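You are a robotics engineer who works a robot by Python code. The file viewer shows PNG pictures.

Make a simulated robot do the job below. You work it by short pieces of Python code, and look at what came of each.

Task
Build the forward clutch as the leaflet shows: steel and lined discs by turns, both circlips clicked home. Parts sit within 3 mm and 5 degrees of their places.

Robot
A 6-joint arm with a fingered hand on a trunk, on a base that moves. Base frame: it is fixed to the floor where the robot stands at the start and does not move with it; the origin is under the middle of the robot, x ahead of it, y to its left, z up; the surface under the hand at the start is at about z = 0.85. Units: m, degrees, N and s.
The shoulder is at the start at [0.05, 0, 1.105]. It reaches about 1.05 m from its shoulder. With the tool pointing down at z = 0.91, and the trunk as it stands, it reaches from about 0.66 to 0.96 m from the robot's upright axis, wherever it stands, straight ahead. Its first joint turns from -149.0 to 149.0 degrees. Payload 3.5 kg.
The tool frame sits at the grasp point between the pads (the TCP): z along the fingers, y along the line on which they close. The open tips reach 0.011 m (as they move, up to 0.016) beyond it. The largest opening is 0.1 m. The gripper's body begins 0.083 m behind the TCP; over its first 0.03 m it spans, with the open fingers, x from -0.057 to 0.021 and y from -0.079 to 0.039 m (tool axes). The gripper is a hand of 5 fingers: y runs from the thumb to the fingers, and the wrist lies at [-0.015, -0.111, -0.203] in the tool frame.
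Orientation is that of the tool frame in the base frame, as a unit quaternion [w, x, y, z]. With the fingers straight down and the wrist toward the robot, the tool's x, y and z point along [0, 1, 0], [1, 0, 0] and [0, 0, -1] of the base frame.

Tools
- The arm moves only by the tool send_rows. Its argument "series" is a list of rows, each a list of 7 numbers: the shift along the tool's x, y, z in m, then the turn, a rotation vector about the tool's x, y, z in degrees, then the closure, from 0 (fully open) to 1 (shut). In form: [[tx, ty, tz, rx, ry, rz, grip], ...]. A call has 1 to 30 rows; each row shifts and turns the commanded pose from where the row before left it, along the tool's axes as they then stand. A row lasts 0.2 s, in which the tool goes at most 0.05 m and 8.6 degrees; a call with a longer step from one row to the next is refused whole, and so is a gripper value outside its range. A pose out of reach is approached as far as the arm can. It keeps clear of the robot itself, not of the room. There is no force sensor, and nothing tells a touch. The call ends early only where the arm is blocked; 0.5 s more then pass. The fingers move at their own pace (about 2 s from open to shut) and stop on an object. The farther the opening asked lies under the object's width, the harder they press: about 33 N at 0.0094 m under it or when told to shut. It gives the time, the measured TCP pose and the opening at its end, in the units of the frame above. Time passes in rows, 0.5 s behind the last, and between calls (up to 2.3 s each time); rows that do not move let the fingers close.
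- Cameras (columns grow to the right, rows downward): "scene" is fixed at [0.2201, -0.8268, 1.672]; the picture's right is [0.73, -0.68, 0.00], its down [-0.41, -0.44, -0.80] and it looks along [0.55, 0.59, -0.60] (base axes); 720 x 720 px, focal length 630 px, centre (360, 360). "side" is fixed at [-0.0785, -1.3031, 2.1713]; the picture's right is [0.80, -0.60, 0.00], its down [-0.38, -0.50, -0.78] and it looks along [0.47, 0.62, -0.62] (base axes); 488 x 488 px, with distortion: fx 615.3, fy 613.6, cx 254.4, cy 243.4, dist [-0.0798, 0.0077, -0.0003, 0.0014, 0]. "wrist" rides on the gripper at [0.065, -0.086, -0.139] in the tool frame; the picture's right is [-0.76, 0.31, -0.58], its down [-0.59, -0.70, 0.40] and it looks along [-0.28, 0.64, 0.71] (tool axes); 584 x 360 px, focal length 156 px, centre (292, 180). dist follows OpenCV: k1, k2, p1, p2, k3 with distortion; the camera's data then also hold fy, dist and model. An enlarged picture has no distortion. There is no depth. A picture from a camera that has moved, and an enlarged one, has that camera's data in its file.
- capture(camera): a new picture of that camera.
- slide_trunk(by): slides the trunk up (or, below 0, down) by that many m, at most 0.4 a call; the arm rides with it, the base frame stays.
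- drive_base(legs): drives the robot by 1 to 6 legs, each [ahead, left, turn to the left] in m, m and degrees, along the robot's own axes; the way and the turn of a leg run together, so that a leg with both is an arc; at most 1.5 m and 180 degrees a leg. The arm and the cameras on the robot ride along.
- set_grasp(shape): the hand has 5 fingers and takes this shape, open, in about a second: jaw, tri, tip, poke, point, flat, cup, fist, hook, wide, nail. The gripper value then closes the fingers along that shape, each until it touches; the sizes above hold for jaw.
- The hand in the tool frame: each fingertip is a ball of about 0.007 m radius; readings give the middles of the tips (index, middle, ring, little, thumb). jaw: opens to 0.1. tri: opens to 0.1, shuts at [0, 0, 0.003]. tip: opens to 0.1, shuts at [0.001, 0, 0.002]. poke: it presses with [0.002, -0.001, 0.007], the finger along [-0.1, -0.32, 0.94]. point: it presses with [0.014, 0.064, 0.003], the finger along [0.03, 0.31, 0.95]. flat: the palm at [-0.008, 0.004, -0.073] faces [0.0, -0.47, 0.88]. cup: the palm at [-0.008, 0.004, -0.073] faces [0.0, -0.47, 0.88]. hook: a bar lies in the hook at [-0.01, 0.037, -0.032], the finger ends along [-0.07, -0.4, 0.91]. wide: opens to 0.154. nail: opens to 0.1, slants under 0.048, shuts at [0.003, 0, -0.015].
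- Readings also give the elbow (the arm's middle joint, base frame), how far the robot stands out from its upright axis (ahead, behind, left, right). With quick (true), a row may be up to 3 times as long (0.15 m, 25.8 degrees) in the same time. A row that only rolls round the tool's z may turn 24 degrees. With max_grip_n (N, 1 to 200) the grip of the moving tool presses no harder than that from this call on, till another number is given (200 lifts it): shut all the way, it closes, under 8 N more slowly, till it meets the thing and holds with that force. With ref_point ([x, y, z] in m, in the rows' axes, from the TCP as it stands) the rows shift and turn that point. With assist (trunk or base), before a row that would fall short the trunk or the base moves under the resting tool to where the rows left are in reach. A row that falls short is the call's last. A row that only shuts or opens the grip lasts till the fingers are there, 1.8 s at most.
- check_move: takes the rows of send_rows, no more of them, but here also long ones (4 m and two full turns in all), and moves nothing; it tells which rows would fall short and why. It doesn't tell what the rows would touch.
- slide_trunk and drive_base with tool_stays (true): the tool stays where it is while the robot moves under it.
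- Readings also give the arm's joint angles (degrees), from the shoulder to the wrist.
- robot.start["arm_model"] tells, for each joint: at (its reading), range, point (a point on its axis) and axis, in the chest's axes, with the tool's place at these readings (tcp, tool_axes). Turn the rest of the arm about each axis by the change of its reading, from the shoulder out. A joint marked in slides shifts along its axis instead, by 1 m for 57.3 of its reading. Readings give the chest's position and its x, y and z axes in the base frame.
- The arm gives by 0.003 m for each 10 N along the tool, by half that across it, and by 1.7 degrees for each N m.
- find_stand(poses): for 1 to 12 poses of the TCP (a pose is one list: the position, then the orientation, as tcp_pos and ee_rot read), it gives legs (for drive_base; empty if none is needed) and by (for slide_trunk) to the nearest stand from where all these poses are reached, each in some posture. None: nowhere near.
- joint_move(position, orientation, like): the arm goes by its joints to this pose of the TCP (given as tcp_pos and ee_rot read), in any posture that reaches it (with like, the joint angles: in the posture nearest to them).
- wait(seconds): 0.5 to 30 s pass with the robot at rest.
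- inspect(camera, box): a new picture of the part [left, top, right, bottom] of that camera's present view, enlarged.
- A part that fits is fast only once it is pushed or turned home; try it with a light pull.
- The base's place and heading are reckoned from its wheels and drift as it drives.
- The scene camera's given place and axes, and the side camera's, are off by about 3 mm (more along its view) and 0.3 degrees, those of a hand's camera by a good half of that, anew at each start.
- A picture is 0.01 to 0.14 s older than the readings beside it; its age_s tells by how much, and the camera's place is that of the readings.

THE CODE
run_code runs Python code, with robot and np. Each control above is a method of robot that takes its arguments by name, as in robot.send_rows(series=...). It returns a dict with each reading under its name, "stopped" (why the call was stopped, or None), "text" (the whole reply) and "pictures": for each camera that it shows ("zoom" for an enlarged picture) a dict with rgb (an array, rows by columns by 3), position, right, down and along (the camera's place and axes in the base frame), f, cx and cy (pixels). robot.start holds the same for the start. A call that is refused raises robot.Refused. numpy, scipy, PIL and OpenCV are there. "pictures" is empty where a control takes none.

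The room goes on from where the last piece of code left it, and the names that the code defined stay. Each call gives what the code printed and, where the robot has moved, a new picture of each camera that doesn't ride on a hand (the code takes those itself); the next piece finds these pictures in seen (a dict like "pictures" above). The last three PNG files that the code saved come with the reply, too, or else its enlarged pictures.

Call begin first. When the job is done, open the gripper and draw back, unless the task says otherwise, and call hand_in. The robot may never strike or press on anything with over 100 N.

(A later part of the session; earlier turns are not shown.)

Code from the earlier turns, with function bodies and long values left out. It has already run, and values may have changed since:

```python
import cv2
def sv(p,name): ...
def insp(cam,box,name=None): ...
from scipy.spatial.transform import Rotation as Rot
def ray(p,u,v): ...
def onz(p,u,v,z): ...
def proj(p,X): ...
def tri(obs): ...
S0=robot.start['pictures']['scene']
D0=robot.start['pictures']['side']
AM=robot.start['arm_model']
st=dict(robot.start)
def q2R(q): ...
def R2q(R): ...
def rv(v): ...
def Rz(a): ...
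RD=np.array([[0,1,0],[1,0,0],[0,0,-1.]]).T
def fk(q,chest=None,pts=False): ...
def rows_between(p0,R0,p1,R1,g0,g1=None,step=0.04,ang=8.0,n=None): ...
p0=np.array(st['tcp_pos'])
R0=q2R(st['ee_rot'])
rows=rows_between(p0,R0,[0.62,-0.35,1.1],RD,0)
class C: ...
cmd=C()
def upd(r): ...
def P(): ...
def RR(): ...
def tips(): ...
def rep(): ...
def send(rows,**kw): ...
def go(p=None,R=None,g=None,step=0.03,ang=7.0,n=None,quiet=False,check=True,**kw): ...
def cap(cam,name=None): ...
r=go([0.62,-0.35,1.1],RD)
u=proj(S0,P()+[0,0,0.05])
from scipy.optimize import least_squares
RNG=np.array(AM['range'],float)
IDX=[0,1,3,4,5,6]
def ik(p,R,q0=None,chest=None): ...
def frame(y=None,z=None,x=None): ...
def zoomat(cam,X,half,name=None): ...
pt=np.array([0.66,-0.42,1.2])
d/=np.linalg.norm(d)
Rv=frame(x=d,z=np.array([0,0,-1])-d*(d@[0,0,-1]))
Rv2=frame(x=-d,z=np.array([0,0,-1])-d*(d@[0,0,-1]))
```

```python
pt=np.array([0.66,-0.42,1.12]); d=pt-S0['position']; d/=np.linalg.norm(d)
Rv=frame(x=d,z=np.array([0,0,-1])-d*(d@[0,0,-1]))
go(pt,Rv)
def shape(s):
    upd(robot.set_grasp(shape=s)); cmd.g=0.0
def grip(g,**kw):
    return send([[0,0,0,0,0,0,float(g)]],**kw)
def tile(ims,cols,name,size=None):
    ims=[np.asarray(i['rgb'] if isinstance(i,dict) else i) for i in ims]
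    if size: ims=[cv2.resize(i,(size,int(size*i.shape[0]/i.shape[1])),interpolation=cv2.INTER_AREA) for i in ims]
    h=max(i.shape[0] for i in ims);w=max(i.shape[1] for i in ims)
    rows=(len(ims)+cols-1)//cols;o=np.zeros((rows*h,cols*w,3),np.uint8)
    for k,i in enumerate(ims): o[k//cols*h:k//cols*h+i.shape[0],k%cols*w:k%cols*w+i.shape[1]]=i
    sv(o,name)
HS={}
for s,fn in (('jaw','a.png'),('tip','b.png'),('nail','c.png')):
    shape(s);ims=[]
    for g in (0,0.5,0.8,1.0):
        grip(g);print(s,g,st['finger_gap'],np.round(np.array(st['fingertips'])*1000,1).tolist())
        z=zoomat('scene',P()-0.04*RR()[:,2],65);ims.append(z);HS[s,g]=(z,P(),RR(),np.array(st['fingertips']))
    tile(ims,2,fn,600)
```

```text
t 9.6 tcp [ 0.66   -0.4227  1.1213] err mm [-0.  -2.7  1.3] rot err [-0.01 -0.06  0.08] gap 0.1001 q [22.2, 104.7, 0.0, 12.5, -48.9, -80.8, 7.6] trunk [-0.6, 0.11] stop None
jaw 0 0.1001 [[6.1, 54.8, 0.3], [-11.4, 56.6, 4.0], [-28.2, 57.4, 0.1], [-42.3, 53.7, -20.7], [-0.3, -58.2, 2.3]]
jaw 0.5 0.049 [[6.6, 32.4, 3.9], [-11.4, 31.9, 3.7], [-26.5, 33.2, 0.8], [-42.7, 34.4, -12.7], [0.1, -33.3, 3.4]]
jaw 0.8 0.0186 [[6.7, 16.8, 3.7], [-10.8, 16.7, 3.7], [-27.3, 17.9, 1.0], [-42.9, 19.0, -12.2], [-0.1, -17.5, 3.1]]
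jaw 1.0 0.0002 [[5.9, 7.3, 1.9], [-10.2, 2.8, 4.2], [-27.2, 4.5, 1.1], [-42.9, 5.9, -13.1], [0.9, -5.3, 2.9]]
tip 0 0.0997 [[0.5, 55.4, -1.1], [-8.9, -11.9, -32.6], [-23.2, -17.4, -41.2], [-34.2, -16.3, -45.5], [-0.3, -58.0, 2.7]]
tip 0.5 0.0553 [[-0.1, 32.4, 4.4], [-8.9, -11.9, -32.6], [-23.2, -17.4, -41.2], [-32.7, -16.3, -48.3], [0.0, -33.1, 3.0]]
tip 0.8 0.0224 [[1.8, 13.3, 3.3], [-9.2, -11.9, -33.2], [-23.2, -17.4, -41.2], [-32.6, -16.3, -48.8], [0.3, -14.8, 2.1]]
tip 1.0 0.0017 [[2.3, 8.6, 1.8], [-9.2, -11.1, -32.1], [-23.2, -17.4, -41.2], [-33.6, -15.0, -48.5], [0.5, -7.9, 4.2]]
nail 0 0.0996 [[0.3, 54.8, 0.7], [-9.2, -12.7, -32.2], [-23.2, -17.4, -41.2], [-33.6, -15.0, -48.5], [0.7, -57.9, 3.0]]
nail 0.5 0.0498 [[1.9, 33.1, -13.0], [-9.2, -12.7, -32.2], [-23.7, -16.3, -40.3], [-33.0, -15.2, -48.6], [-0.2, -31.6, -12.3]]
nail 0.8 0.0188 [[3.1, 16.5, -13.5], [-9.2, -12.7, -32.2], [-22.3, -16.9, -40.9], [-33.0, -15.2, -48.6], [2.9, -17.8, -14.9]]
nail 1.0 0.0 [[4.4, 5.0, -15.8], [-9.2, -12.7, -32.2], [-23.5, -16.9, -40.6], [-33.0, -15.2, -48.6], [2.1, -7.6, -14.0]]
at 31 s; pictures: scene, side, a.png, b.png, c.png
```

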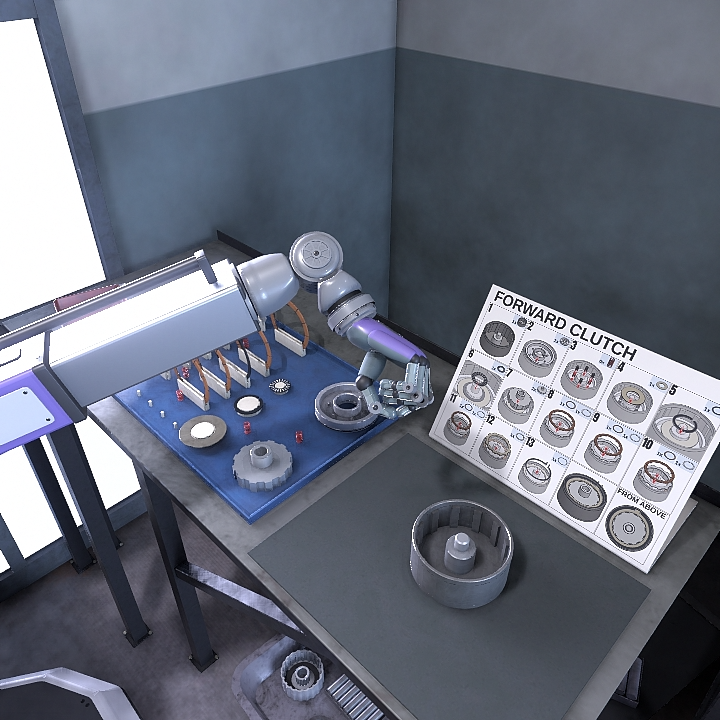

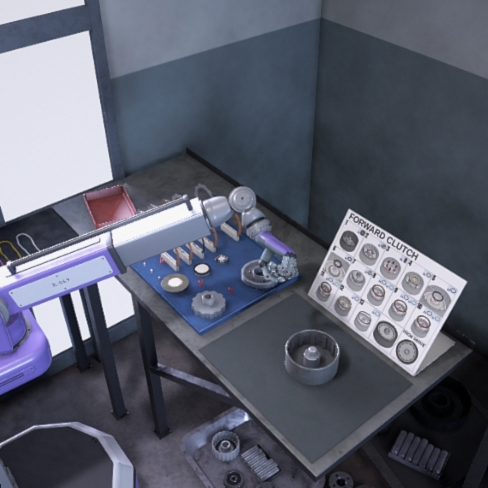

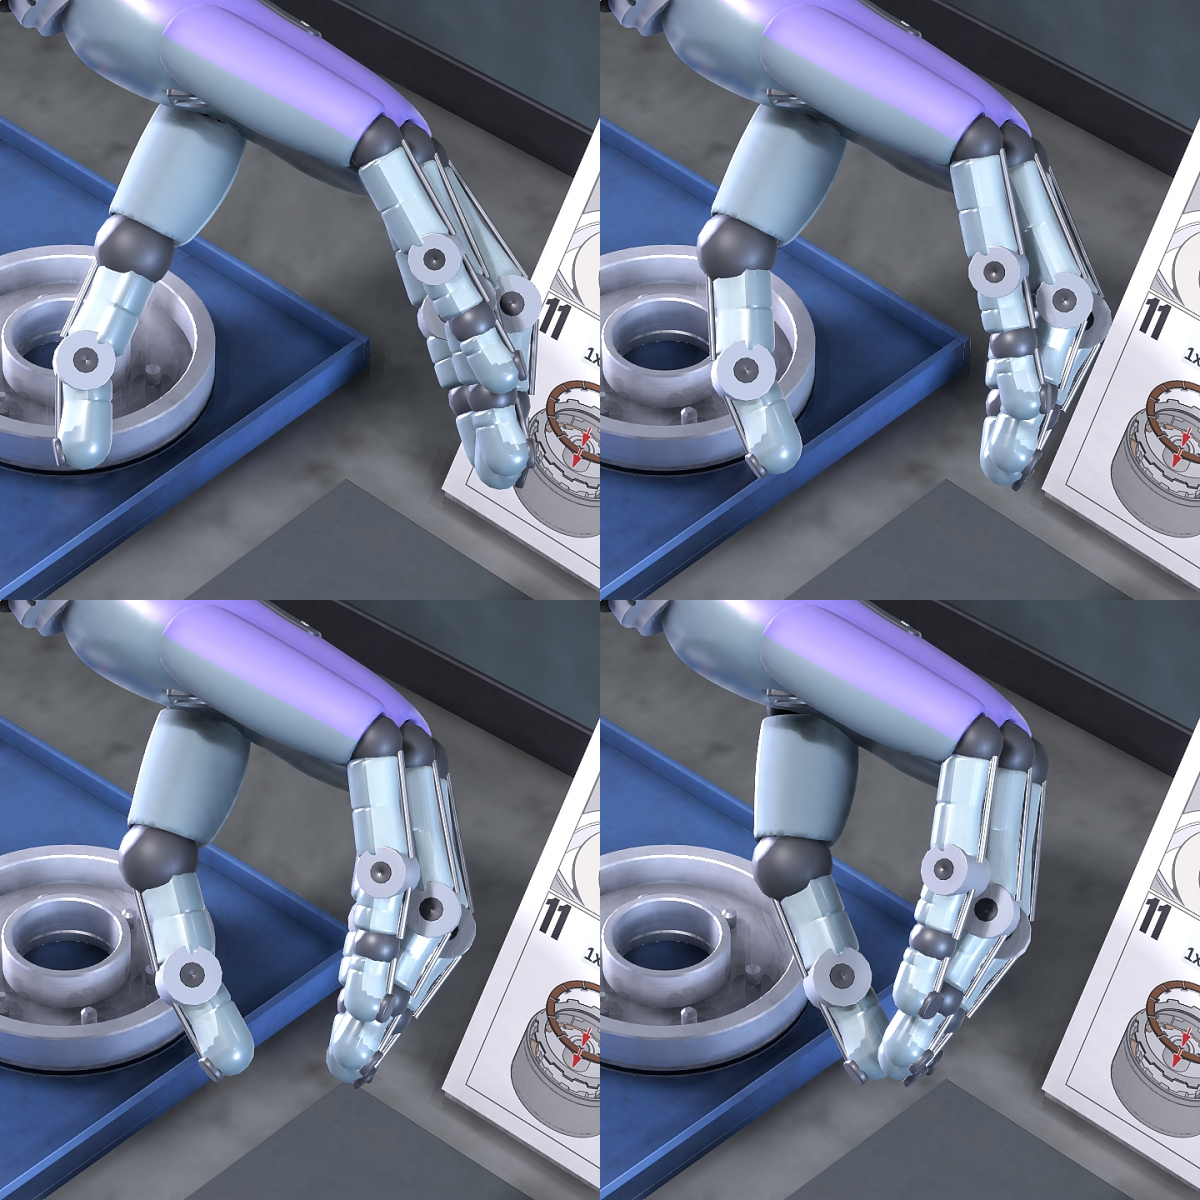

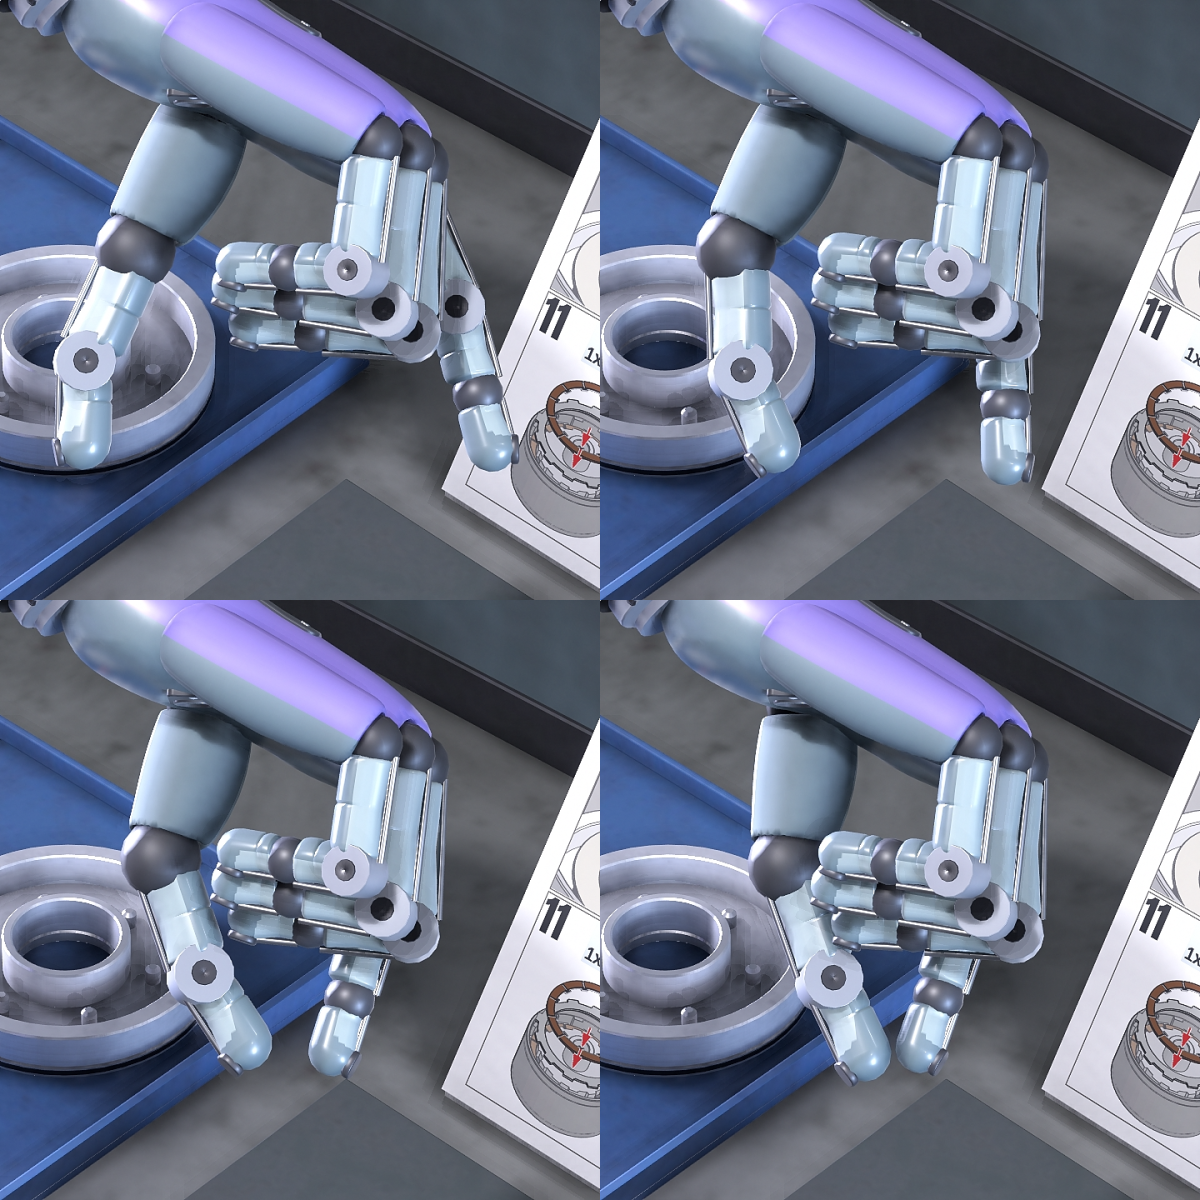

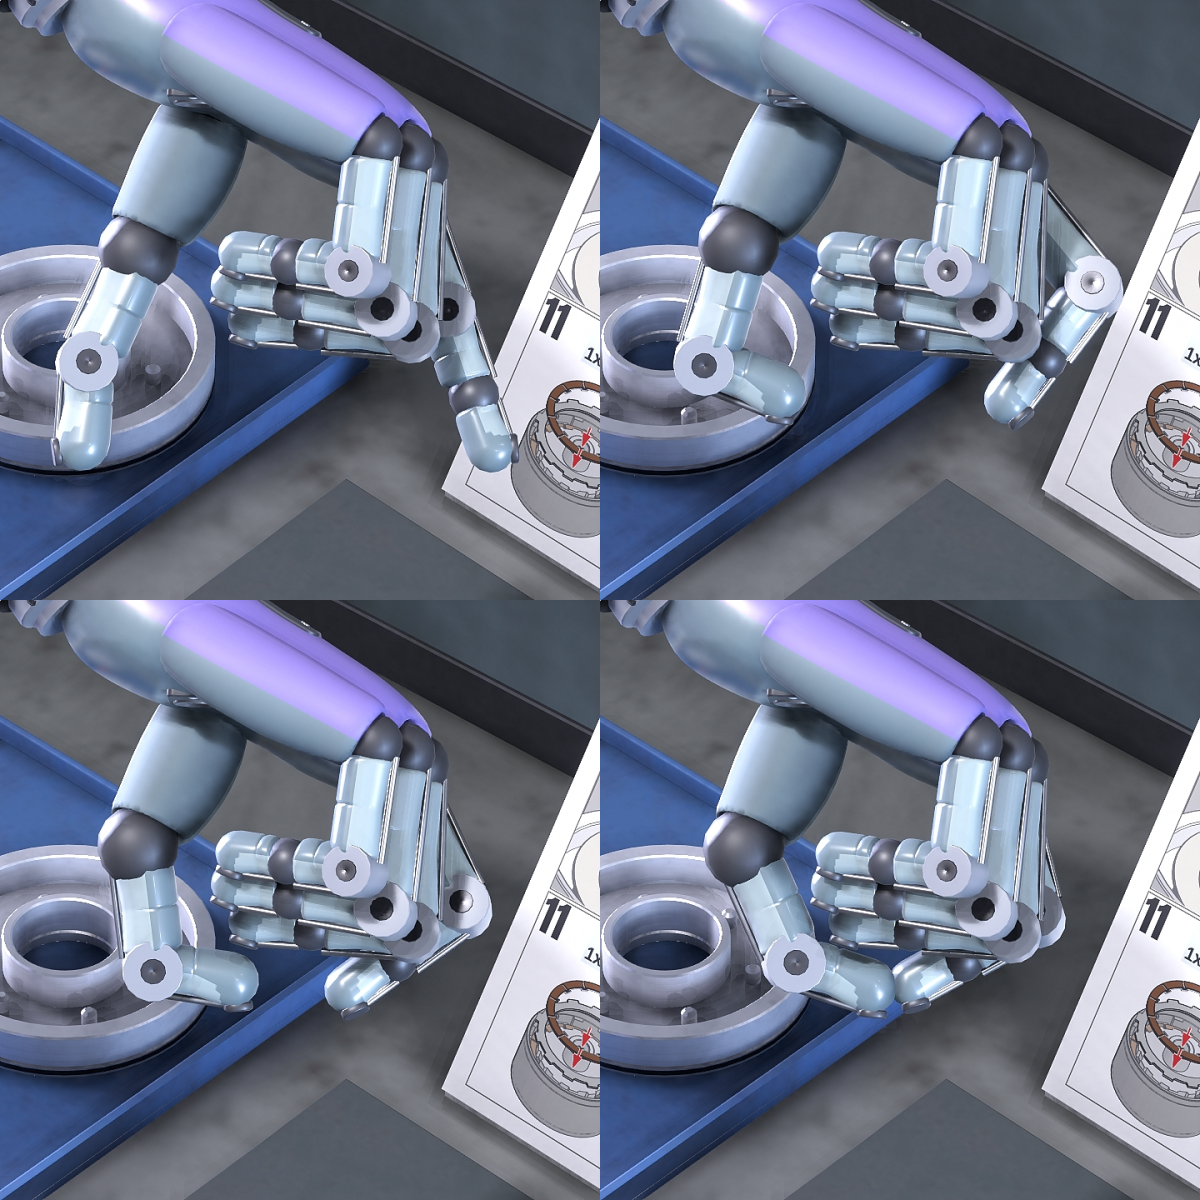

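```python
shape('tip')
w=cap('wrist')
Rt=RR();Pt=P()
WC=dict(p=Rt.T@(w['position']-Pt),R=Rt.T@np.array([w['right'],w['down'],w['along']]).T); print(WC)
def viewpose(X,yaw,z,uv=(170,170),tilt=None):
    R=Rz(yaw)@RD
    if tilt is not None: R=R@rv(tilt)
    d=R@WC['R']@np.array([(uv[0]-292)/155.7,(uv[1]-180)/155.7,1]); off=R@WC['p']
    s=(X[2]-(z+off[2]))/d[2]
    return np.array(X)-s*d-off,R
VW={}
def wz(X,half,name=None):
    p=zoomat('wrist',X,half,name); p['P']=P(); p['R']=RR(); return p
drum=np.array([0.715,-0.513,0.90])
for yaw in (-90,-60,-30,0,30):
  for uv in ((170,170),(200,240)):
    p,R=viewpose(drum,yaw,1.0,uv); q,m,c=ik(p,R); print(yaw,uv,p,q.round(0),m.min().round(1))
```

```text
{'p': array([ 0.0649, -0.0862, -0.1388]), 'R': array([[-0.7567, -0.5888, -0.2838],
       [ 0.3063, -0.703 ,  0.6418],
       [-0.5774,  0.3987,  0.7125]])}
-90 (170, 170) [ 0.5774 -0.5055  1.    ] [ 38.  99.   0.  10. -30. -76.  54.] 9.1
-90 (200, 240) [ 0.6627 -0.5616  1.    ] [ 37.  98.   0.  16. -30. -75.  55.] 3.3
-60 (170, 170) [ 0.5921 -0.5753  1.    ] [ 46.  98.   0.  12. -10. -62.  16.] 7.3
-60 (200, 240) [ 0.694  -0.5812  1.    ] [ 41.  97.   0.  16. -13. -63.  22.] 2.8
-30 (170, 170) [ 0.6397 -0.6284  1.    ] [ 50.  97.   0.  16.  14. -63. -23.] 2.6
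-30 (200, 240) [ 0.7309 -0.5826  1.    ] [ 43.  97.   0.  18.   9. -61. -15.] 1.0
0 (170, 170) [ 0.7075 -0.6506  1.    ] [ 51.  97.   0.  22.  29. -73. -53.] -3.1
0 (200, 240) [ 0.7636 -0.5653  1.    ] [ 44.  97.   0.  21.  26. -70. -47.] -1.7
30 (170, 170) [ 0.7773 -0.6359  1.    ] [ 48.  96.   0.  27.  36. -87. -77.] -8.2
30 (200, 240) [ 0.7832 -0.534   1.    ] [ 43.  96.   0.  23.  35. -85. -73.] -4.3
at 32 s; pictures: scene, side
```

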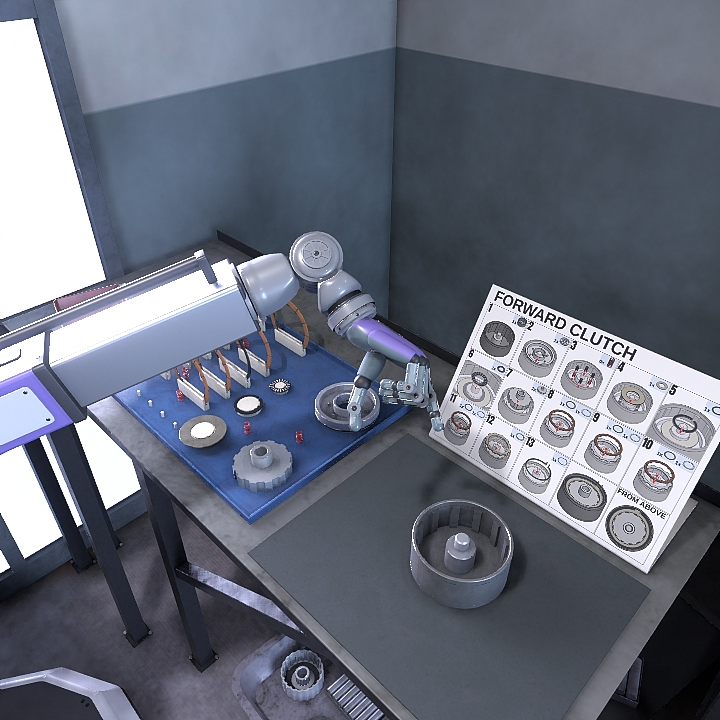

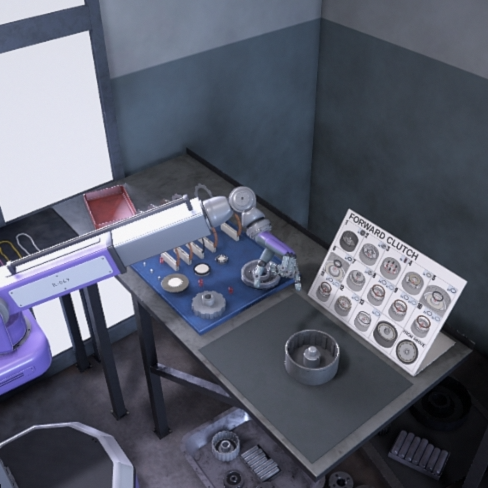

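```python
VW['drum']=[]
for yaw,uv in ((-30,(200,240)),(-30,(170,170)),(-90,(170,170)),(-90,(190,250)),(-110,(230,110))):
    p,R=viewpose(drum,yaw,1.02,uv); q,m,c=ik(p,R)
    if m.min()<0.5: print('skip',q); continue
    go(p,R); robot.wait(seconds=0.5); upd(robot.wait(seconds=0.5))
    VW['drum'].append(wz(drum,110))
print({k:v for k,v in VW['drum'][0].items() if k!='rgb'},VW['drum'][0]['rgb'].shape)
tile(VW['drum'],2,'a.png')
```

```text
t 34.9 tcp [ 0.7289 -0.581   1.022 ] err mm [ 0.2 -0.9  2. ] rot err [-0.   0.  -0.1] gap 0.1 q [43.1, 98.7, 0.0, 18.1, 8.7, -62.6, -14.5] trunk [-0.6, 0.11] stop None
t 37.2 tcp [ 0.63   -0.6306  1.0202] err mm [ 0.2 -0.8  0.2] rot err [-0.04 -0.16  0.  ] gap 0.1 q [51.0, 99.0, 0.0, 16.3, 13.8, -64.3, -22.9] trunk [-0.6, 0.11] stop None
t 40.6 tcp [ 0.5724 -0.4981  1.0224] err mm [ 1.1 -0.5  2.4] rot err [-0.23 -0.34 -0.23] gap 0.1 q [37.4, 100.7, 0.0, 9.6, -29.3, -77.7, 53.4] trunk [-0.6, 0.11] stop None
t 42.9 tcp [ 0.6609 -0.5764  1.0217] err mm [ 0.  -2.7  1.7] rot err [-0.11 -0.   -0.23] gap 0.1 q [38.0, 99.1, 0.0, 16.3, -29.2, -76.1, 53.5] trunk [-0.6, 0.11] stop None
t 47.3 tcp [ 0.6302 -0.2742  1.0204] err mm [-1.4 -1.6  0.4] rot err [ 0.07 -0.25  0.19] gap 0.1 q [15.3, 100.8, 0.0, 8.9, -37.5, -101.2, 87.1] trunk [-0.6, 0.11] stop None
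{'position': array([ 0.6882, -0.4824,  1.1598]), 'right': array([-0.1157, -0.8081,  0.5775]), 'down': array([-0.9041, -0.155 , -0.3982]), 'along': array([ 0.4114, -0.5682, -0.7126]), 'f': 412.2, 'cx': 540.8, 'cy': 18.5, 'age_s': 0.095, 'P': array([ 0.729, -0.581,  1.022]), 'R': array([[ 0.5015,  0.8652,  0.    ],
       [ 0.8652, -0.5015,  0.    ],
       [ 0.    ,  0.    , -1.    ]])} (360, 584, 3)
at 48 s; pictures: scene, side, a.png
```

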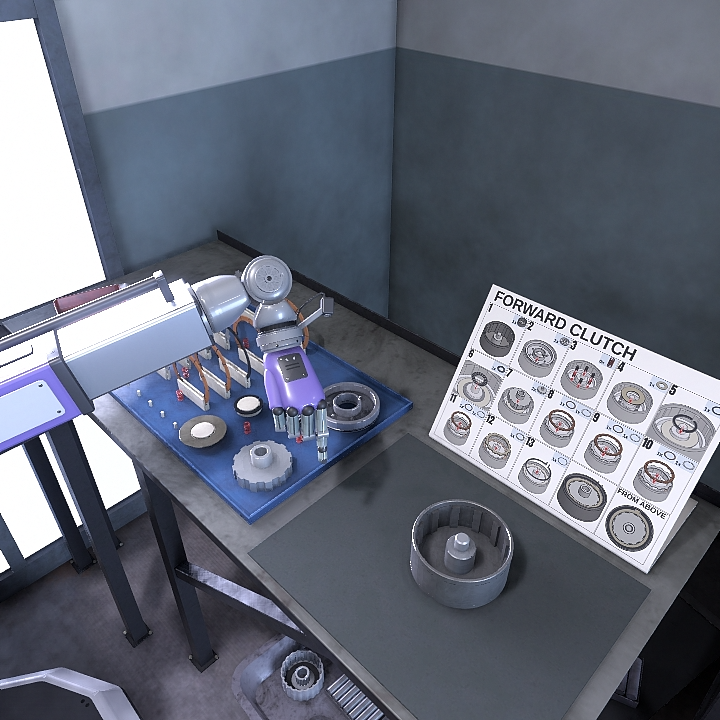

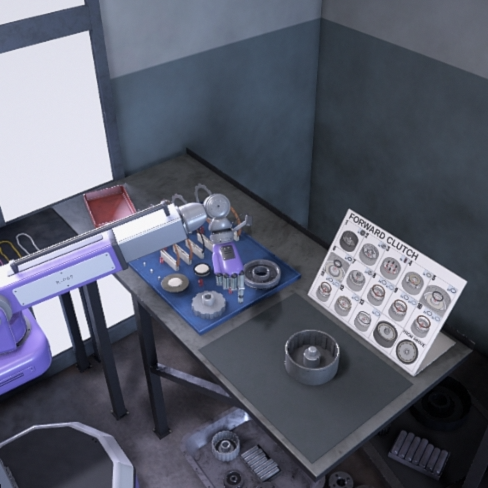

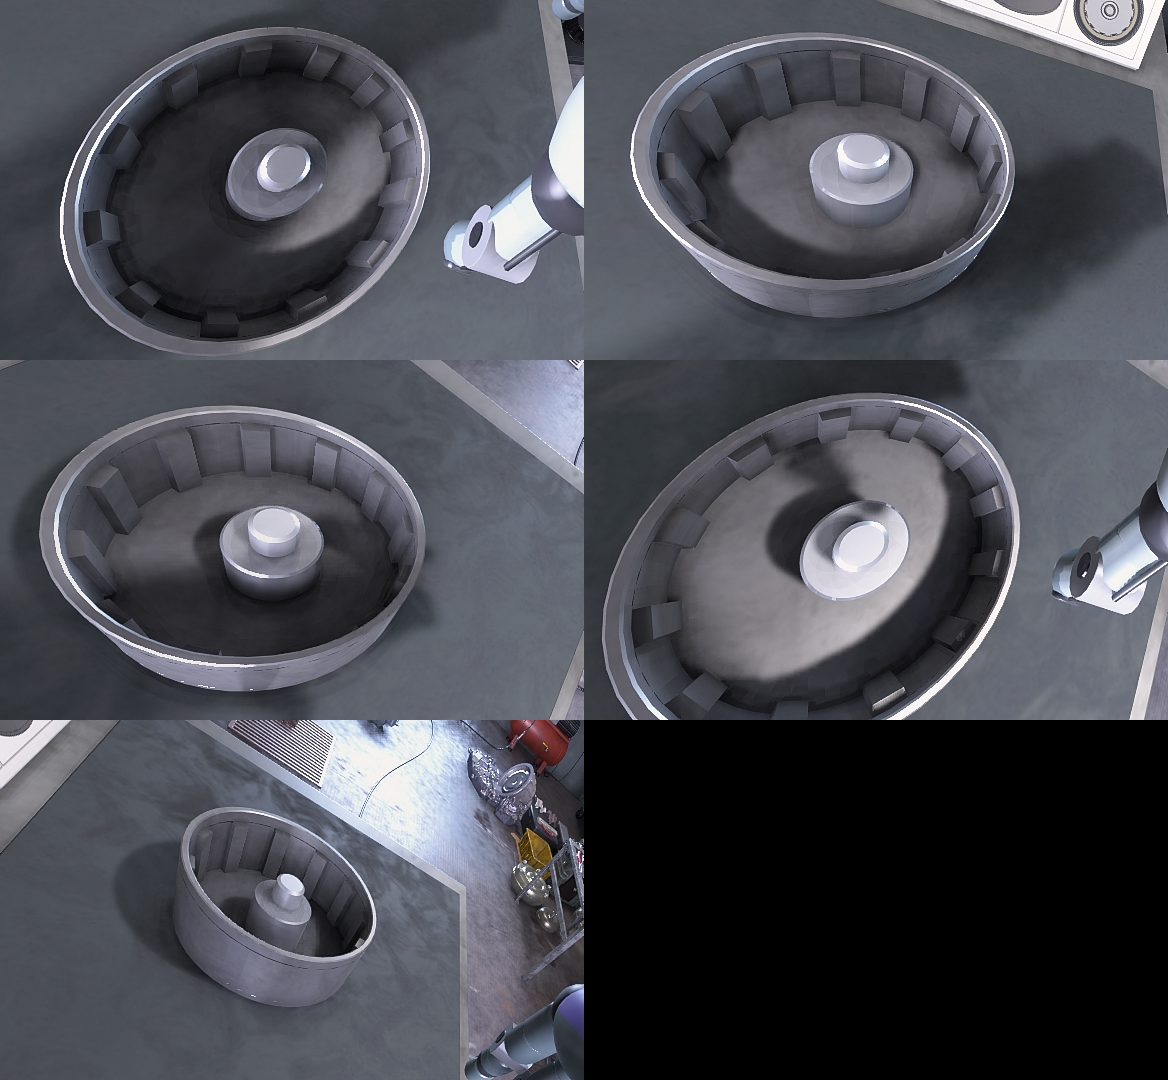

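```python
VW['pis']=[];VW['mid']=[]
pis=np.array([0.83,-0.135,0.87]); mid=np.array([0.68,-0.05,0.86])
for yaw,uv in ((-90,(170,170)),(-60,(190,250)),(0,(200,240)),(0,(170,150))):
    p,R=viewpose(pis,yaw,1.03,uv); q,m,c=ik(p,R)
    if m.min()<0.5: print('skip',q); continue
    go(p,R); upd(robot.wait(seconds=0.5))
    VW['pis'].append(wz(pis,75))
for yaw,uv in ((0,(170,190)),(40,(170,190)),(-40,(170,190))):
    p,R=viewpose(mid,yaw,1.05,uv); q,m,c=ik(p,R)
    if m.min()<0.5: print('skip',q); continue
    go(p,R); upd(robot.wait(seconds=0.5))
    VW['mid'].append(wz(mid,130))
tile(VW['pis'],2,'a.png');tile(VW['mid'],2,'b.png')
```

```text
t 50.0 tcp [ 0.6736 -0.1058  1.0331] err mm [-0.5 -1.9  3.1] rot err [-0.11  0.11 -0.23] gap 0.1 q [-0.5, 102.1, 0.0, 8.2, -37.8, -100.2, 83.1] trunk [-0.6, 0.11] stop None
t 52.3 tcp [ 0.8127 -0.2103  1.0321] err mm [-0.3  0.1  2.1] rot err [ 0.22  0.06 -0.2 ] gap 0.1 q [10.1, 100.6, 0.0, 13.5, -28.1, -76.6, 50.8] trunk [-0.6, 0.11] stop None
t 55.2 tcp [ 0.8697 -0.1878  1.0311] err mm [ 0.5 -3.7  1.1] rot err [-0.08 -0.24 -0.  ] gap 0.1 q [16.0, 100.1, 0.0, 15.2, 10.8, -64.3, -17.7] trunk [-0.6, 0.11] stop None
t 57.5 tcp [ 0.7688 -0.3178  1.0319] err mm [ 0.2 -1.9  1.9] rot err [ 0.   -0.32  0.  ] gap 0.1 q [28.8, 100.6, 0.0, 12.8, 18.5, -68.0, -30.8] trunk [-0.6, 0.11] stop None
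t 59.6 tcp [ 0.6669 -0.1893  1.051 ] err mm [-0.8  0.5  1. ] rot err [-0.08 -0.24 -0.08] gap 0.1 q [22.2, 105.3, 0.0, 4.8, 14.0, -70.7, -22.7] trunk [-0.6, 0.11] stop None
t 62.0 tcp [ 0.7606 -0.1669  1.0524] err mm [ 0.2 -1.9  2.4] rot err [-0.15 -0.06  0.1 ] gap 0.1 q [21.5, 102.4, 0.0, 12.4, 32.1, -83.7, -59.9] trunk [-0.6, 0.11] stop None
skip [ 11.3315 108.5125   0.      -0.6531 -17.4166 -75.6441  27.9835]
at 62 s; pictures: scene, side, a.png, b.png
```

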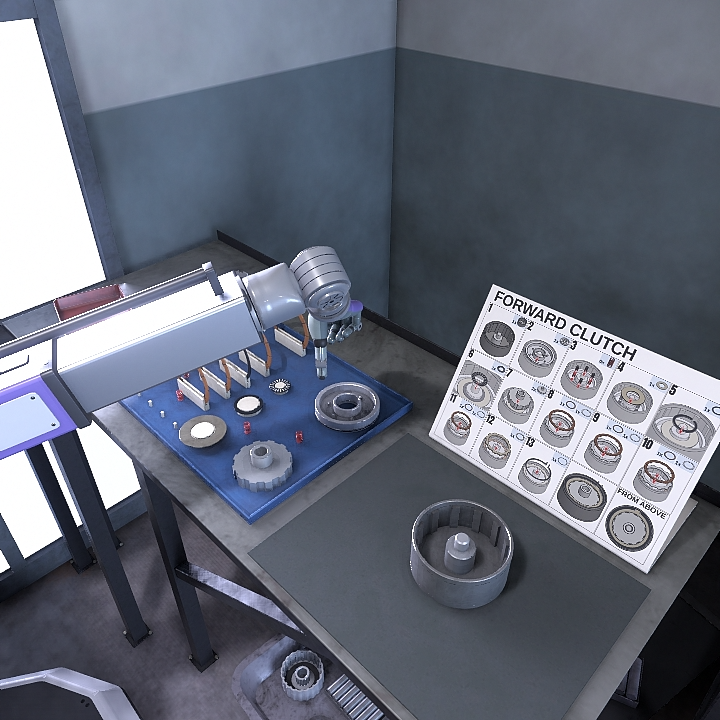

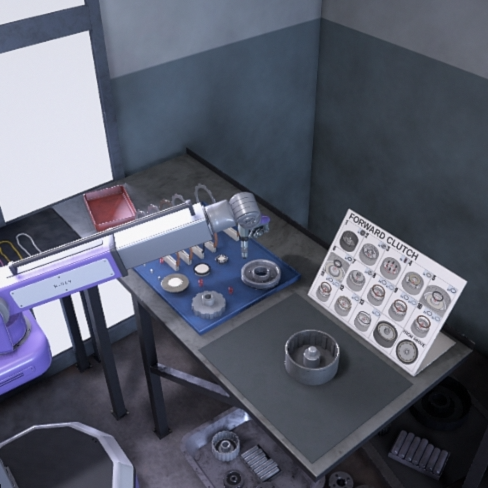

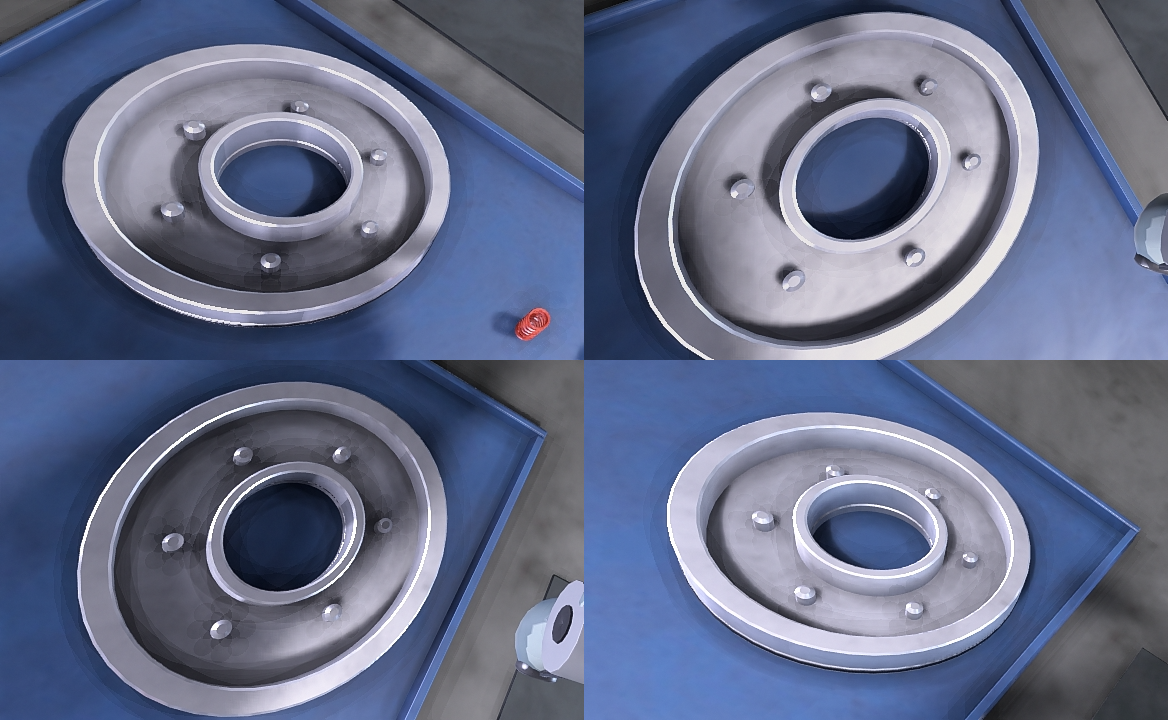

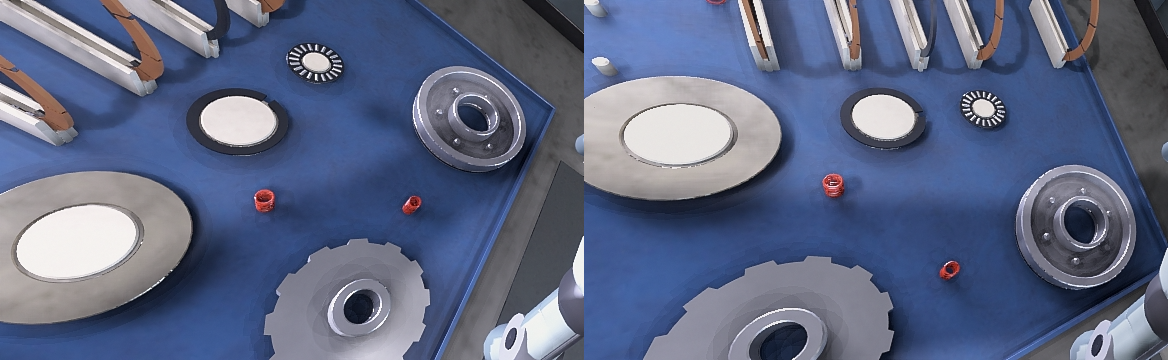

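```python
def zcam(base,box):
    s=720/(box[2]-box[0]); q={k:v for k,v in base.items() if k!='rgb'}; q['f']=629.75*s;q['cx']=(360-box[0])*s;q['cy']=(360-box[1])*s; return q
print(S0['f'])
Zp=zcam(S0,[290,350,410,470]);Zd=zcam(S0,[390,480,530,620]);Zm=zcam(S0,[170,370,290,490])
obs=[]  # (name, cam, u, v)
pk=[[(195,129),(173,209),(270,261),(370,228),(378,156),(301,106)],[(237,91),(158,188),(209,280),(331,257),(388,161),(344,86)],[(243,95),(173,182),(221,269),(332,252),(384,165),(342,94)],[(251,110),(179,159),(221,234),(330,248),(385,198),(349,133)]]
ref=[onz(VW['pis'][2],u,v,0.868) for u,v in pk[2]]
for cam,L in list(zip(VW['pis'],pk))+[(Zp,[(233,314),(259,389),(373,409),(456,355),(426,281)])]:
    for u,v in L:
        X=onz(cam,u,v,0.868);k=int(np.argmin([np.linalg.norm(X-r) for r in ref]));obs.append(('peg%d'%k,cam,u,v))
for cam,(u,v) in zip(VW['drum']+[Zd],[(286,166),(279,150),(273,163),(277,186),(290,164),(371,297)]): obs.append(('post',cam,u,v))
for cam,L in ((VW['mid'][0],dict(clip=(239,120),brg=(315,62))),(VW['mid'][1],dict(clip=(298,118),brg=(400,108))),(Zm,dict(clip=(470,201),brg=(662,90)))):
    for n,(u,v) in L.items(): obs.append((n,cam,u,v))
names=sorted(set(o[0] for o in obs))
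for n in names:
    o=[x[1:] for x in obs if x[0]==n and 'P' in x[1]]; X,e=tri(o); print(n,X,np.round(np.array(e)*1000,1), [ (proj(x[1],X)-x[2:]).round(1) for x in obs if x[0]==n and 'P' not in x[1]])
```

```text
629.7
brg [0.7779 0.0088 0.863 ] [0.5 0.5] [array([2.5, 8.1])]
clip [0.694  0.0016 0.8702] [1.5 1.5] [array([-0.8,  1.7])]
peg0 [ 0.8498 -0.1001  0.8688] [1.  1.8 1.6 0.4] []
peg1 [ 0.8128 -0.1014  0.867 ] [1.  1.6 1.5 0.6] [array([2.1, 5. ])]
peg2 [ 0.7951 -0.1344  0.8668] [1.2 1.6 1.5 0.6] [array([1.6, 5. ])]
peg3 [ 0.8151 -0.1658  0.8673] [0.9 1.7 1.7 0.4] [array([0.4, 3.5])]
peg4 [ 0.8521 -0.1646  0.8681] [1.6 1.8 1.6 1. ] [array([-0.2,  1. ])]
peg5 [ 0.8695 -0.1314  0.8682] [0.9 1.9 1.6 0.2] [array([-0.8,  2. ])]
post [ 0.7202 -0.5067  0.9202] [0.5 0.3 0.6 0.2 0.3] [array([1. , 0.9])]
at 62 s; pictures: none, as the robot has not moved
```

```python
for cam,(yaw,uv) in zip(VW['drum'],((-30,(200,240)),(-30,(170,170)),(-90,(170,170)),(-90,(190,250)),(-110,(230,110)))): cam['cp'],cam['cR']=viewpose(drum,yaw,1.02,uv)
for cam,(yaw,uv) in zip(VW['pis'],((-90,(170,170)),(-60,(190,250)),(0,(200,240)),(0,(170,150)))): cam['cp'],cam['cR']=viewpose(pis,yaw,1.03,uv)
for cam,(yaw,uv) in zip(VW['mid'],((0,(170,190)),(40,(170,190)))): cam['cp'],cam['cR']=viewpose(mid,yaw,1.05,uv)
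def recam(cam,p,R,dw=np.zeros(6)):
    q=dict(cam);M=R@rv(dw[3:])@WC['R'];q['position']=p+R@(WC['p']+dw[:3]/1000);q['right'],q['down'],q['along']=M.T;return q
def rescene(cam,ds,base=S0):
    q=dict(cam);M=rv(ds[3:])@np.array([base['right'],base['down'],base['along']]).T;q['position']=base['position']+ds[:3]/1000;q['right'],q['down'],q['along']=M.T;return q
def BA(alpha,beta):
    X0=np.array([tri([x[1:] for x in obs if x[0]==n])[0] for n in names])
    def f(x):
        dw=x[:6];ds=x[6:12];X=X0+x[12:].reshape(-1,3)/1000;r=[]
        for n,cam,u,v in obs:
            if 'P' in cam:
                R=Rot.from_rotvec(beta*Rot.from_matrix(cam['R']@cam['cR'].T).as_rotvec()).as_matrix()@cam['cR']
                c=recam(cam,cam['cp']+alpha*(cam['P']-cam['cp']),R,dw)
            else: c=rescene(cam,ds)
            o,d=ray(c,u,v);r+=list(np.cross(X[names.index(n)]-o,d)*1000/0.7)
        return np.r_[r,dw[:3]/1.5,dw[3:]/0.15,ds[:3]/3,ds[3:]/0.3]
    s=least_squares(f,np.zeros(12+X0.size));return s,X0+s.x[12:].reshape(-1,3)/1000
for a,b in((1,1),(0,0),(1,0),(0,1),(.5,0),(.5,.5)):
    s,X=BA(a,b);print(a,b,round(s.cost,1),s.x[:12].round(2),X[names.index('post')],X[2:8].mean(0))
```

```text
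1 1 20.6 [-0.5   0.02 -0.04  0.07 -0.02 -0.28 -0.83 -0.62  0.01 -0.05  0.06  0.02] [ 0.7188 -0.507   0.9186] [ 0.8312 -0.1331  0.8668]
0 0 19.6 [-0.84 -0.11 -0.32  0.15 -0.08 -0.11  0.44  1.47 -1.29 -0.01  0.28 -0.09] [ 0.7177 -0.5054  0.9166] [ 0.8307 -0.1314  0.8634]
1 0 17.1 [-0.52  0.27  0.07  0.01 -0.02 -0.25 -0.87 -0.62  0.3  -0.03  0.09 -0.01] [ 0.7182 -0.5071  0.9193] [ 0.8313 -0.1331  0.8669]
0 1 18.9 [-0.81 -0.35 -0.43  0.21 -0.08 -0.15  0.49  1.44 -1.58 -0.03  0.25 -0.06] [ 0.7183 -0.5054  0.9159] [ 0.8307 -0.1314  0.8632]
0.5 0 8.5 [-0.69  0.08 -0.13  0.08 -0.05 -0.18 -0.23  0.43 -0.5  -0.02  0.18 -0.05] [ 0.7179 -0.5063  0.918 ] [ 0.831  -0.1323  0.8652]
0.5 0.5 7.7 [-0.68 -0.04 -0.16  0.11 -0.05 -0.2  -0.21  0.42 -0.65 -0.03  0.17 -0.04] [ 0.7182 -0.5062  0.9176] [ 0.831  -0.1323  0.8651]
at 62 s; pictures: none, as the robot has not moved
```

```python
from scipy.ndimage import map_coordinates, gaussian_filter
s,X=BA(.5,.5); DW=s.x[:6].copy(); DS=s.x[6:12].copy()
def midR(A,B): return Rot.from_rotvec(.5*Rot.from_matrix(A@B.T).as_rotvec()).as_matrix()@B
def fixw(cam):
    return recam(cam,(cam['cp']+cam['P'])/2,midR(cam['R'],cam['cR']),DW)
for k in VW: VW[k]=[fixw(c) for c in VW[k]]
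SC=rescene(S0,DS)
def TP(): return (cmd.p+P())/2, midR(RR(),cmd.R)
def sz(X,half=60,name=None):
    u=proj(SC,X);l=int(round(min(max(u[0]-half,0),720-2*half)));t=int(round(min(max(u[1]-half,0),720-2*half)))
    p=rescene(insp('scene',[l,t,l+2*half,t+2*half],name),DS);return p
def wz(X,half=60,name=None):
    b=recam(dict(f=155.7,cx=292,cy=180),*TP(),DW);u=proj(b,X);hy=int(round(half*360/584))
    l=int(round(min(max(u[0]-half,0),584-2*half)));t=int(round(min(max(u[1]-hy,0),360-2*hy)))
    p=insp('wrist',[l,t,l+2*half,t+2*hy],name);p['P']=P();p['R']=RR();p['cp']=cmd.p.copy();p['cR']=cmd.R.copy();return fixw(p)
def samp(img,uv):
    return np.stack([map_coordinates(img[...,c].astype(float),[uv[...,1]-.5,uv[...,0]-.5],order=1,mode='constant') for c in range(3)],-1)
def ortho(cam,c,half,res=700,ex=(0,-1,0),ey=(-1,0,0),grid=10,gain=1.0):
    # picture right = ex, picture down = ey
    a=(np.arange(res)+.5-res/2)*2*half/res;U,V=np.meshgrid(a,a)
    X=np.array(c)+U[...,None]*np.array(ex)+V[...,None]*np.array(ey)
    im=np.clip(255*(samp(cam['rgb'],proj(cam,X))/255)**(1/gain),0,255).astype(np.uint8).copy()
    if grid:
        k=int(half*1000//grid)
        for i in range(-k,k+1):
            for j in range(-k,k+1):
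                cv2.circle(im,(int(res/2+i*grid/1000*res/2/half),int(res/2+j*grid/1000*res/2/half)),2 if (i==0 or j==0) else 1,(255,255,0) if (i or j) else (255,0,0),-1)
    return im
def circ(c,r,n=(0,0,1),a=None):
    a=np.radians(np.arange(0,360,3) if a is None else a);n=np.array(n,float);n/=np.linalg.norm(n)
    e1=np.array([1,0,0.]) if abs(n[0])<.9 else np.array([0,1,0.]);e1=e1-n*(e1@n);e1/=np.linalg.norm(e1);e2=np.cross(n,e1)
    return np.array(c)+r*(np.cos(a)[:,None]*e1+np.sin(a)[:,None]*e2)
def draw(cam,curves,pts=None,scale=1,gain=1.0):
    im=np.clip(255*(np.array(cam['rgb'])/255.)**(1/gain),0,255).astype(np.uint8)
    if scale!=1: im=cv2.resize(im,None,fx=scale,fy=scale,interpolation=cv2.INTER_CUBIC)
    cols=[(0,255,0),(255,0,0),(255,255,0),(0,255,255),(255,0,255),(255,128,0)]
    for k,c in enumerate(curves):
        for u in np.atleast_2d(proj(cam,c))*scale:
            if np.all(np.abs(u)<5000): cv2.circle(im,(int(u[0]),int(u[1])),1,cols[k%6],-1)
    if pts is not None:
        for u in np.array(pts)*scale: cv2.circle(im,(int(u[0]),int(u[1])),2,(255,0,255),-1)
    return im
def edges(cam,c,r,n=(0,0,1),a=None,w=6,pol=0,feat=None,thr=2.0):
    a=np.arange(0,360,3) if a is None else np.asarray(a)
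    u=proj(cam,circ(c,r,n,a));t=proj(cam,circ(c,r,n,a+.5))-u;t/=np.linalg.norm(t,axis=1)[:,None]
    N=np.c_[t[:,1],-t[:,0]];N*=np.sign(((proj(cam,circ(c,r*1.01,n,a))-u)*N).sum(1))[:,None]
    s=np.arange(-w,w+.01,.25);img=cam['rgb']
    pr=sum(samp(img,u[:,None]+s[None,:,None]*N[:,None]+k*t[:,None]) for k in(-1.5,0,1.5))/3
    if feat is not None: pr=feat(pr)[...,None]
    g=gaussian_filter(pr,(0,3,0),order=(0,1,0),mode='nearest')*4
    G=np.linalg.norm(g,axis=2)/np.sqrt(g.shape[2]) if pol==0 else pol*g.mean(2)
    i=G.argmax(1);H,W=img.shape[:2]
    ok=(G.max(1)>thr)&(i>1)&(i<len(s)-2)&(u[:,0]>w+2)&(u[:,0]<W-w-2)&(u[:,1]>w+2)&(u[:,1]<H-w-2)
    return (u+s[i][:,None]*N)[ok],N[ok],a[ok]
def fitc(cams,c,r,n=(0,0,1),free='xyzr',a=None,ws=(8,4,2.5),pol=0,feat=None,verbose=True):
    c=np.array(c,float);n=np.array(n,float)
    if not isinstance(cams,list): cams=[cams]
    aa=a if isinstance(a,list) else [a]*len(cams)
    for w in ws:
        E=[edges(k,c,r,n,a_,w,pol,feat) for k,a_ in zip(cams,aa)]
        e1=np.cross(n,[0,1,0] if abs(n[1])<.9 else [1,0,0]);e1/=np.linalg.norm(e1);e2=np.cross(n,e1)
        def un(x):
            d=dict(zip(free,x));nn=n+e1*d.get('a',0)/60+e2*d.get('b',0)/60
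            return c+np.array([d.get(k,0) for k in'xyz'])/1000,r+d.get('r',0)/1000,nn/np.linalg.norm(nn)
        def f(x):
            cc,rr,nn=un(x);return np.concatenate([((proj(k,circ(cc,rr,nn,e[2]))-e[0])*e[1]).sum(1) for k,e in zip(cams,E)])
        s=least_squares(f,np.zeros(len(free)),loss='cauchy',f_scale=max(w/5,.6));c,r,n=un(s.x)
    if verbose: print('c',c.round(4),'r',round(r*1000,2),'n',n.round(3),'med res',np.median(np.abs(s.fun)).round(2),'N',len(s.fun))
    return c,r,n
Sd=sz([0.718,-0.506,0.89],66)
post=np.array([0.7182,-0.5062,0.9176])
tile([ortho(c,[0.7182,-0.5062,0.915],0.085,580,gain=1.5) for c in [Sd]+VW['drum'][:3]],2,'a.png')
```

```text
at 62 s; pictures: a.png
```

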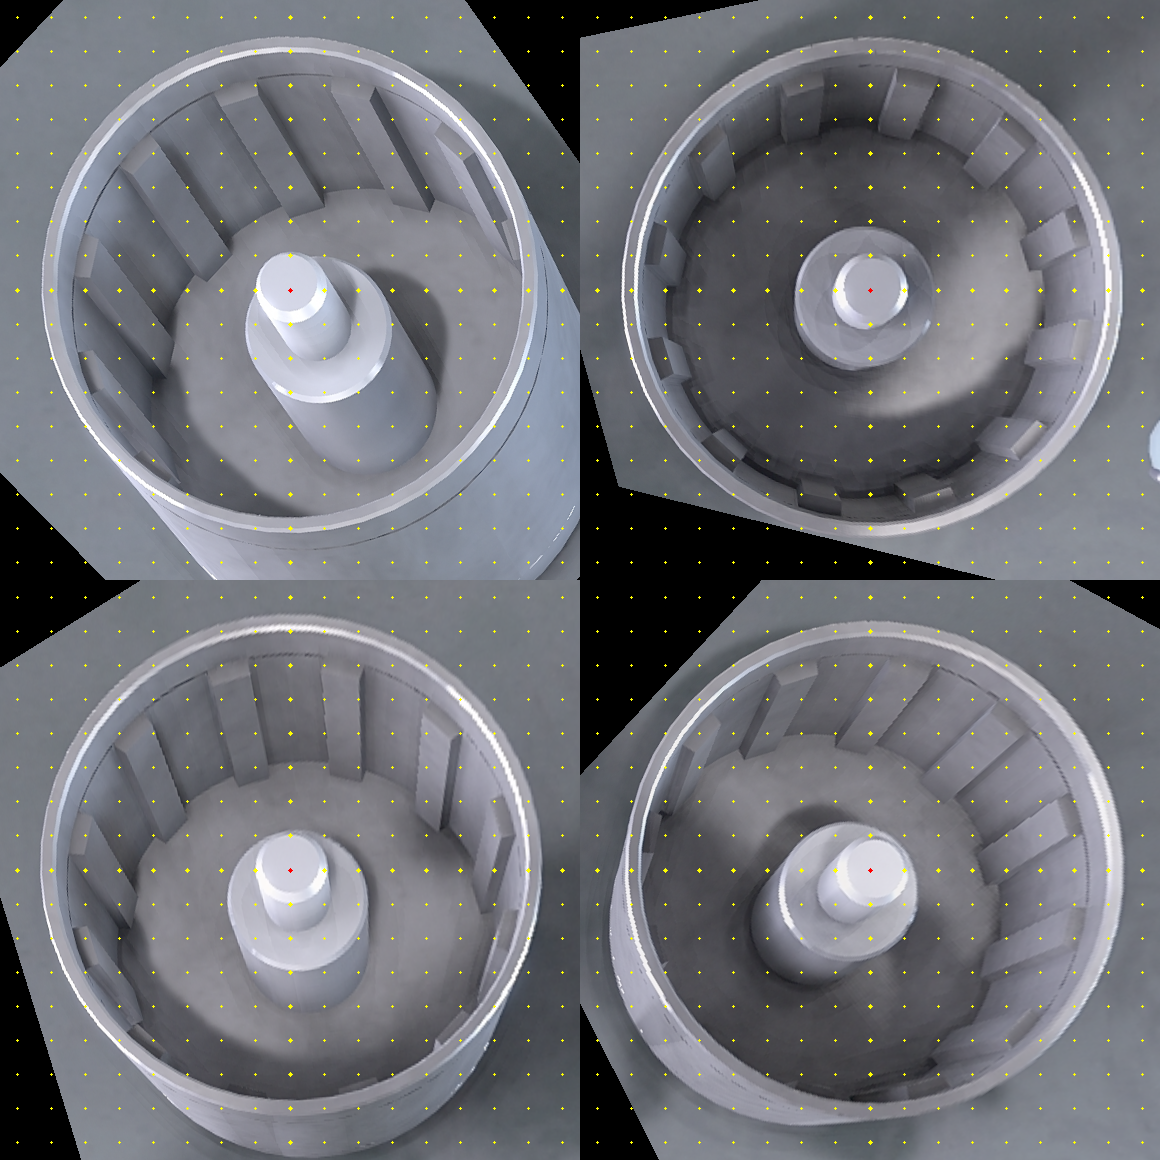

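```python
cams=[Sd]+VW['drum'][:4]
c,r,n=fitc(cams,[0.7192,-0.5062,0.916],0.073,ws=(4,2.5))
DC=c.copy()
for rr,z in((0.0205,0.897),(0.0085,0.9176)):
    fitc(cams,[DC[0],DC[1],z],rr,ws=(4,2.5))
print('base');fitc([Sd],[DC[0],DC[1],0.852],0.073,free='z',a=np.arange(150,270,3),ws=(8,4,2.5))
print('floor');fitc([Sd],[DC[0],DC[1],0.858],0.0685,free='z',a=np.arange(0,80,2),ws=(10,4,2.5))
print('line');fitc([Sd],[DC[0],DC[1],0.906],0.0685,free='z',a=np.arange(0,80,2),ws=(6,4,2.5))
print('oline');fitc([Sd],[DC[0],DC[1],0.906],0.073,free='z',a=np.arange(180,270,2),ws=(6,4,2.5))
Sp=sz([0.831,-0.1323,0.865],60)
cams=[Sp]+VW['pis']
c,r,n=fitc(cams,[0.831,-0.1323,0.874],0.062,ws=(8,4,2.5));PC=c.copy()
tile([ortho(k,PC,0.07,580,gain=1.2) for k in cams[:4]],2,'a.png')
sv(ortho(Sd,[DC[0],DC[1],0.906],0.08,900,gain=1.5),'b.png')
```

```text
c [ 0.7185 -0.5066  0.9169] r 72.72 n [0. 0. 1.] med res 0.46 N 555
c [ 0.7186 -0.5061  0.8973] r 21.46 n [0. 0. 1.] med res 0.6 N 557
c [ 0.7184 -0.5068  0.918 ] r 8.44 n [0. 0. 1.] med res 0.57 N 555
base
c [ 0.7185 -0.5066  0.854 ] r 73.0 n [0. 0. 1.] med res 0.52 N 40
floor
c [ 0.7185 -0.5066  0.8586] r 68.5 n [0. 0. 1.] med res 0.46 N 28
line
c [ 0.7185 -0.5066  0.9075] r 68.5 n [0. 0. 1.] med res 0.47 N 40
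oline
c [ 0.7185 -0.5066  0.9088] r 73.0 n [0. 0. 1.] med res 0.88 N 44
c [ 0.831  -0.1324  0.8737] r 62.52 n [0. 0. 1.] med res 0.46 N 563
at 62 s; pictures: a.png, b.png
```

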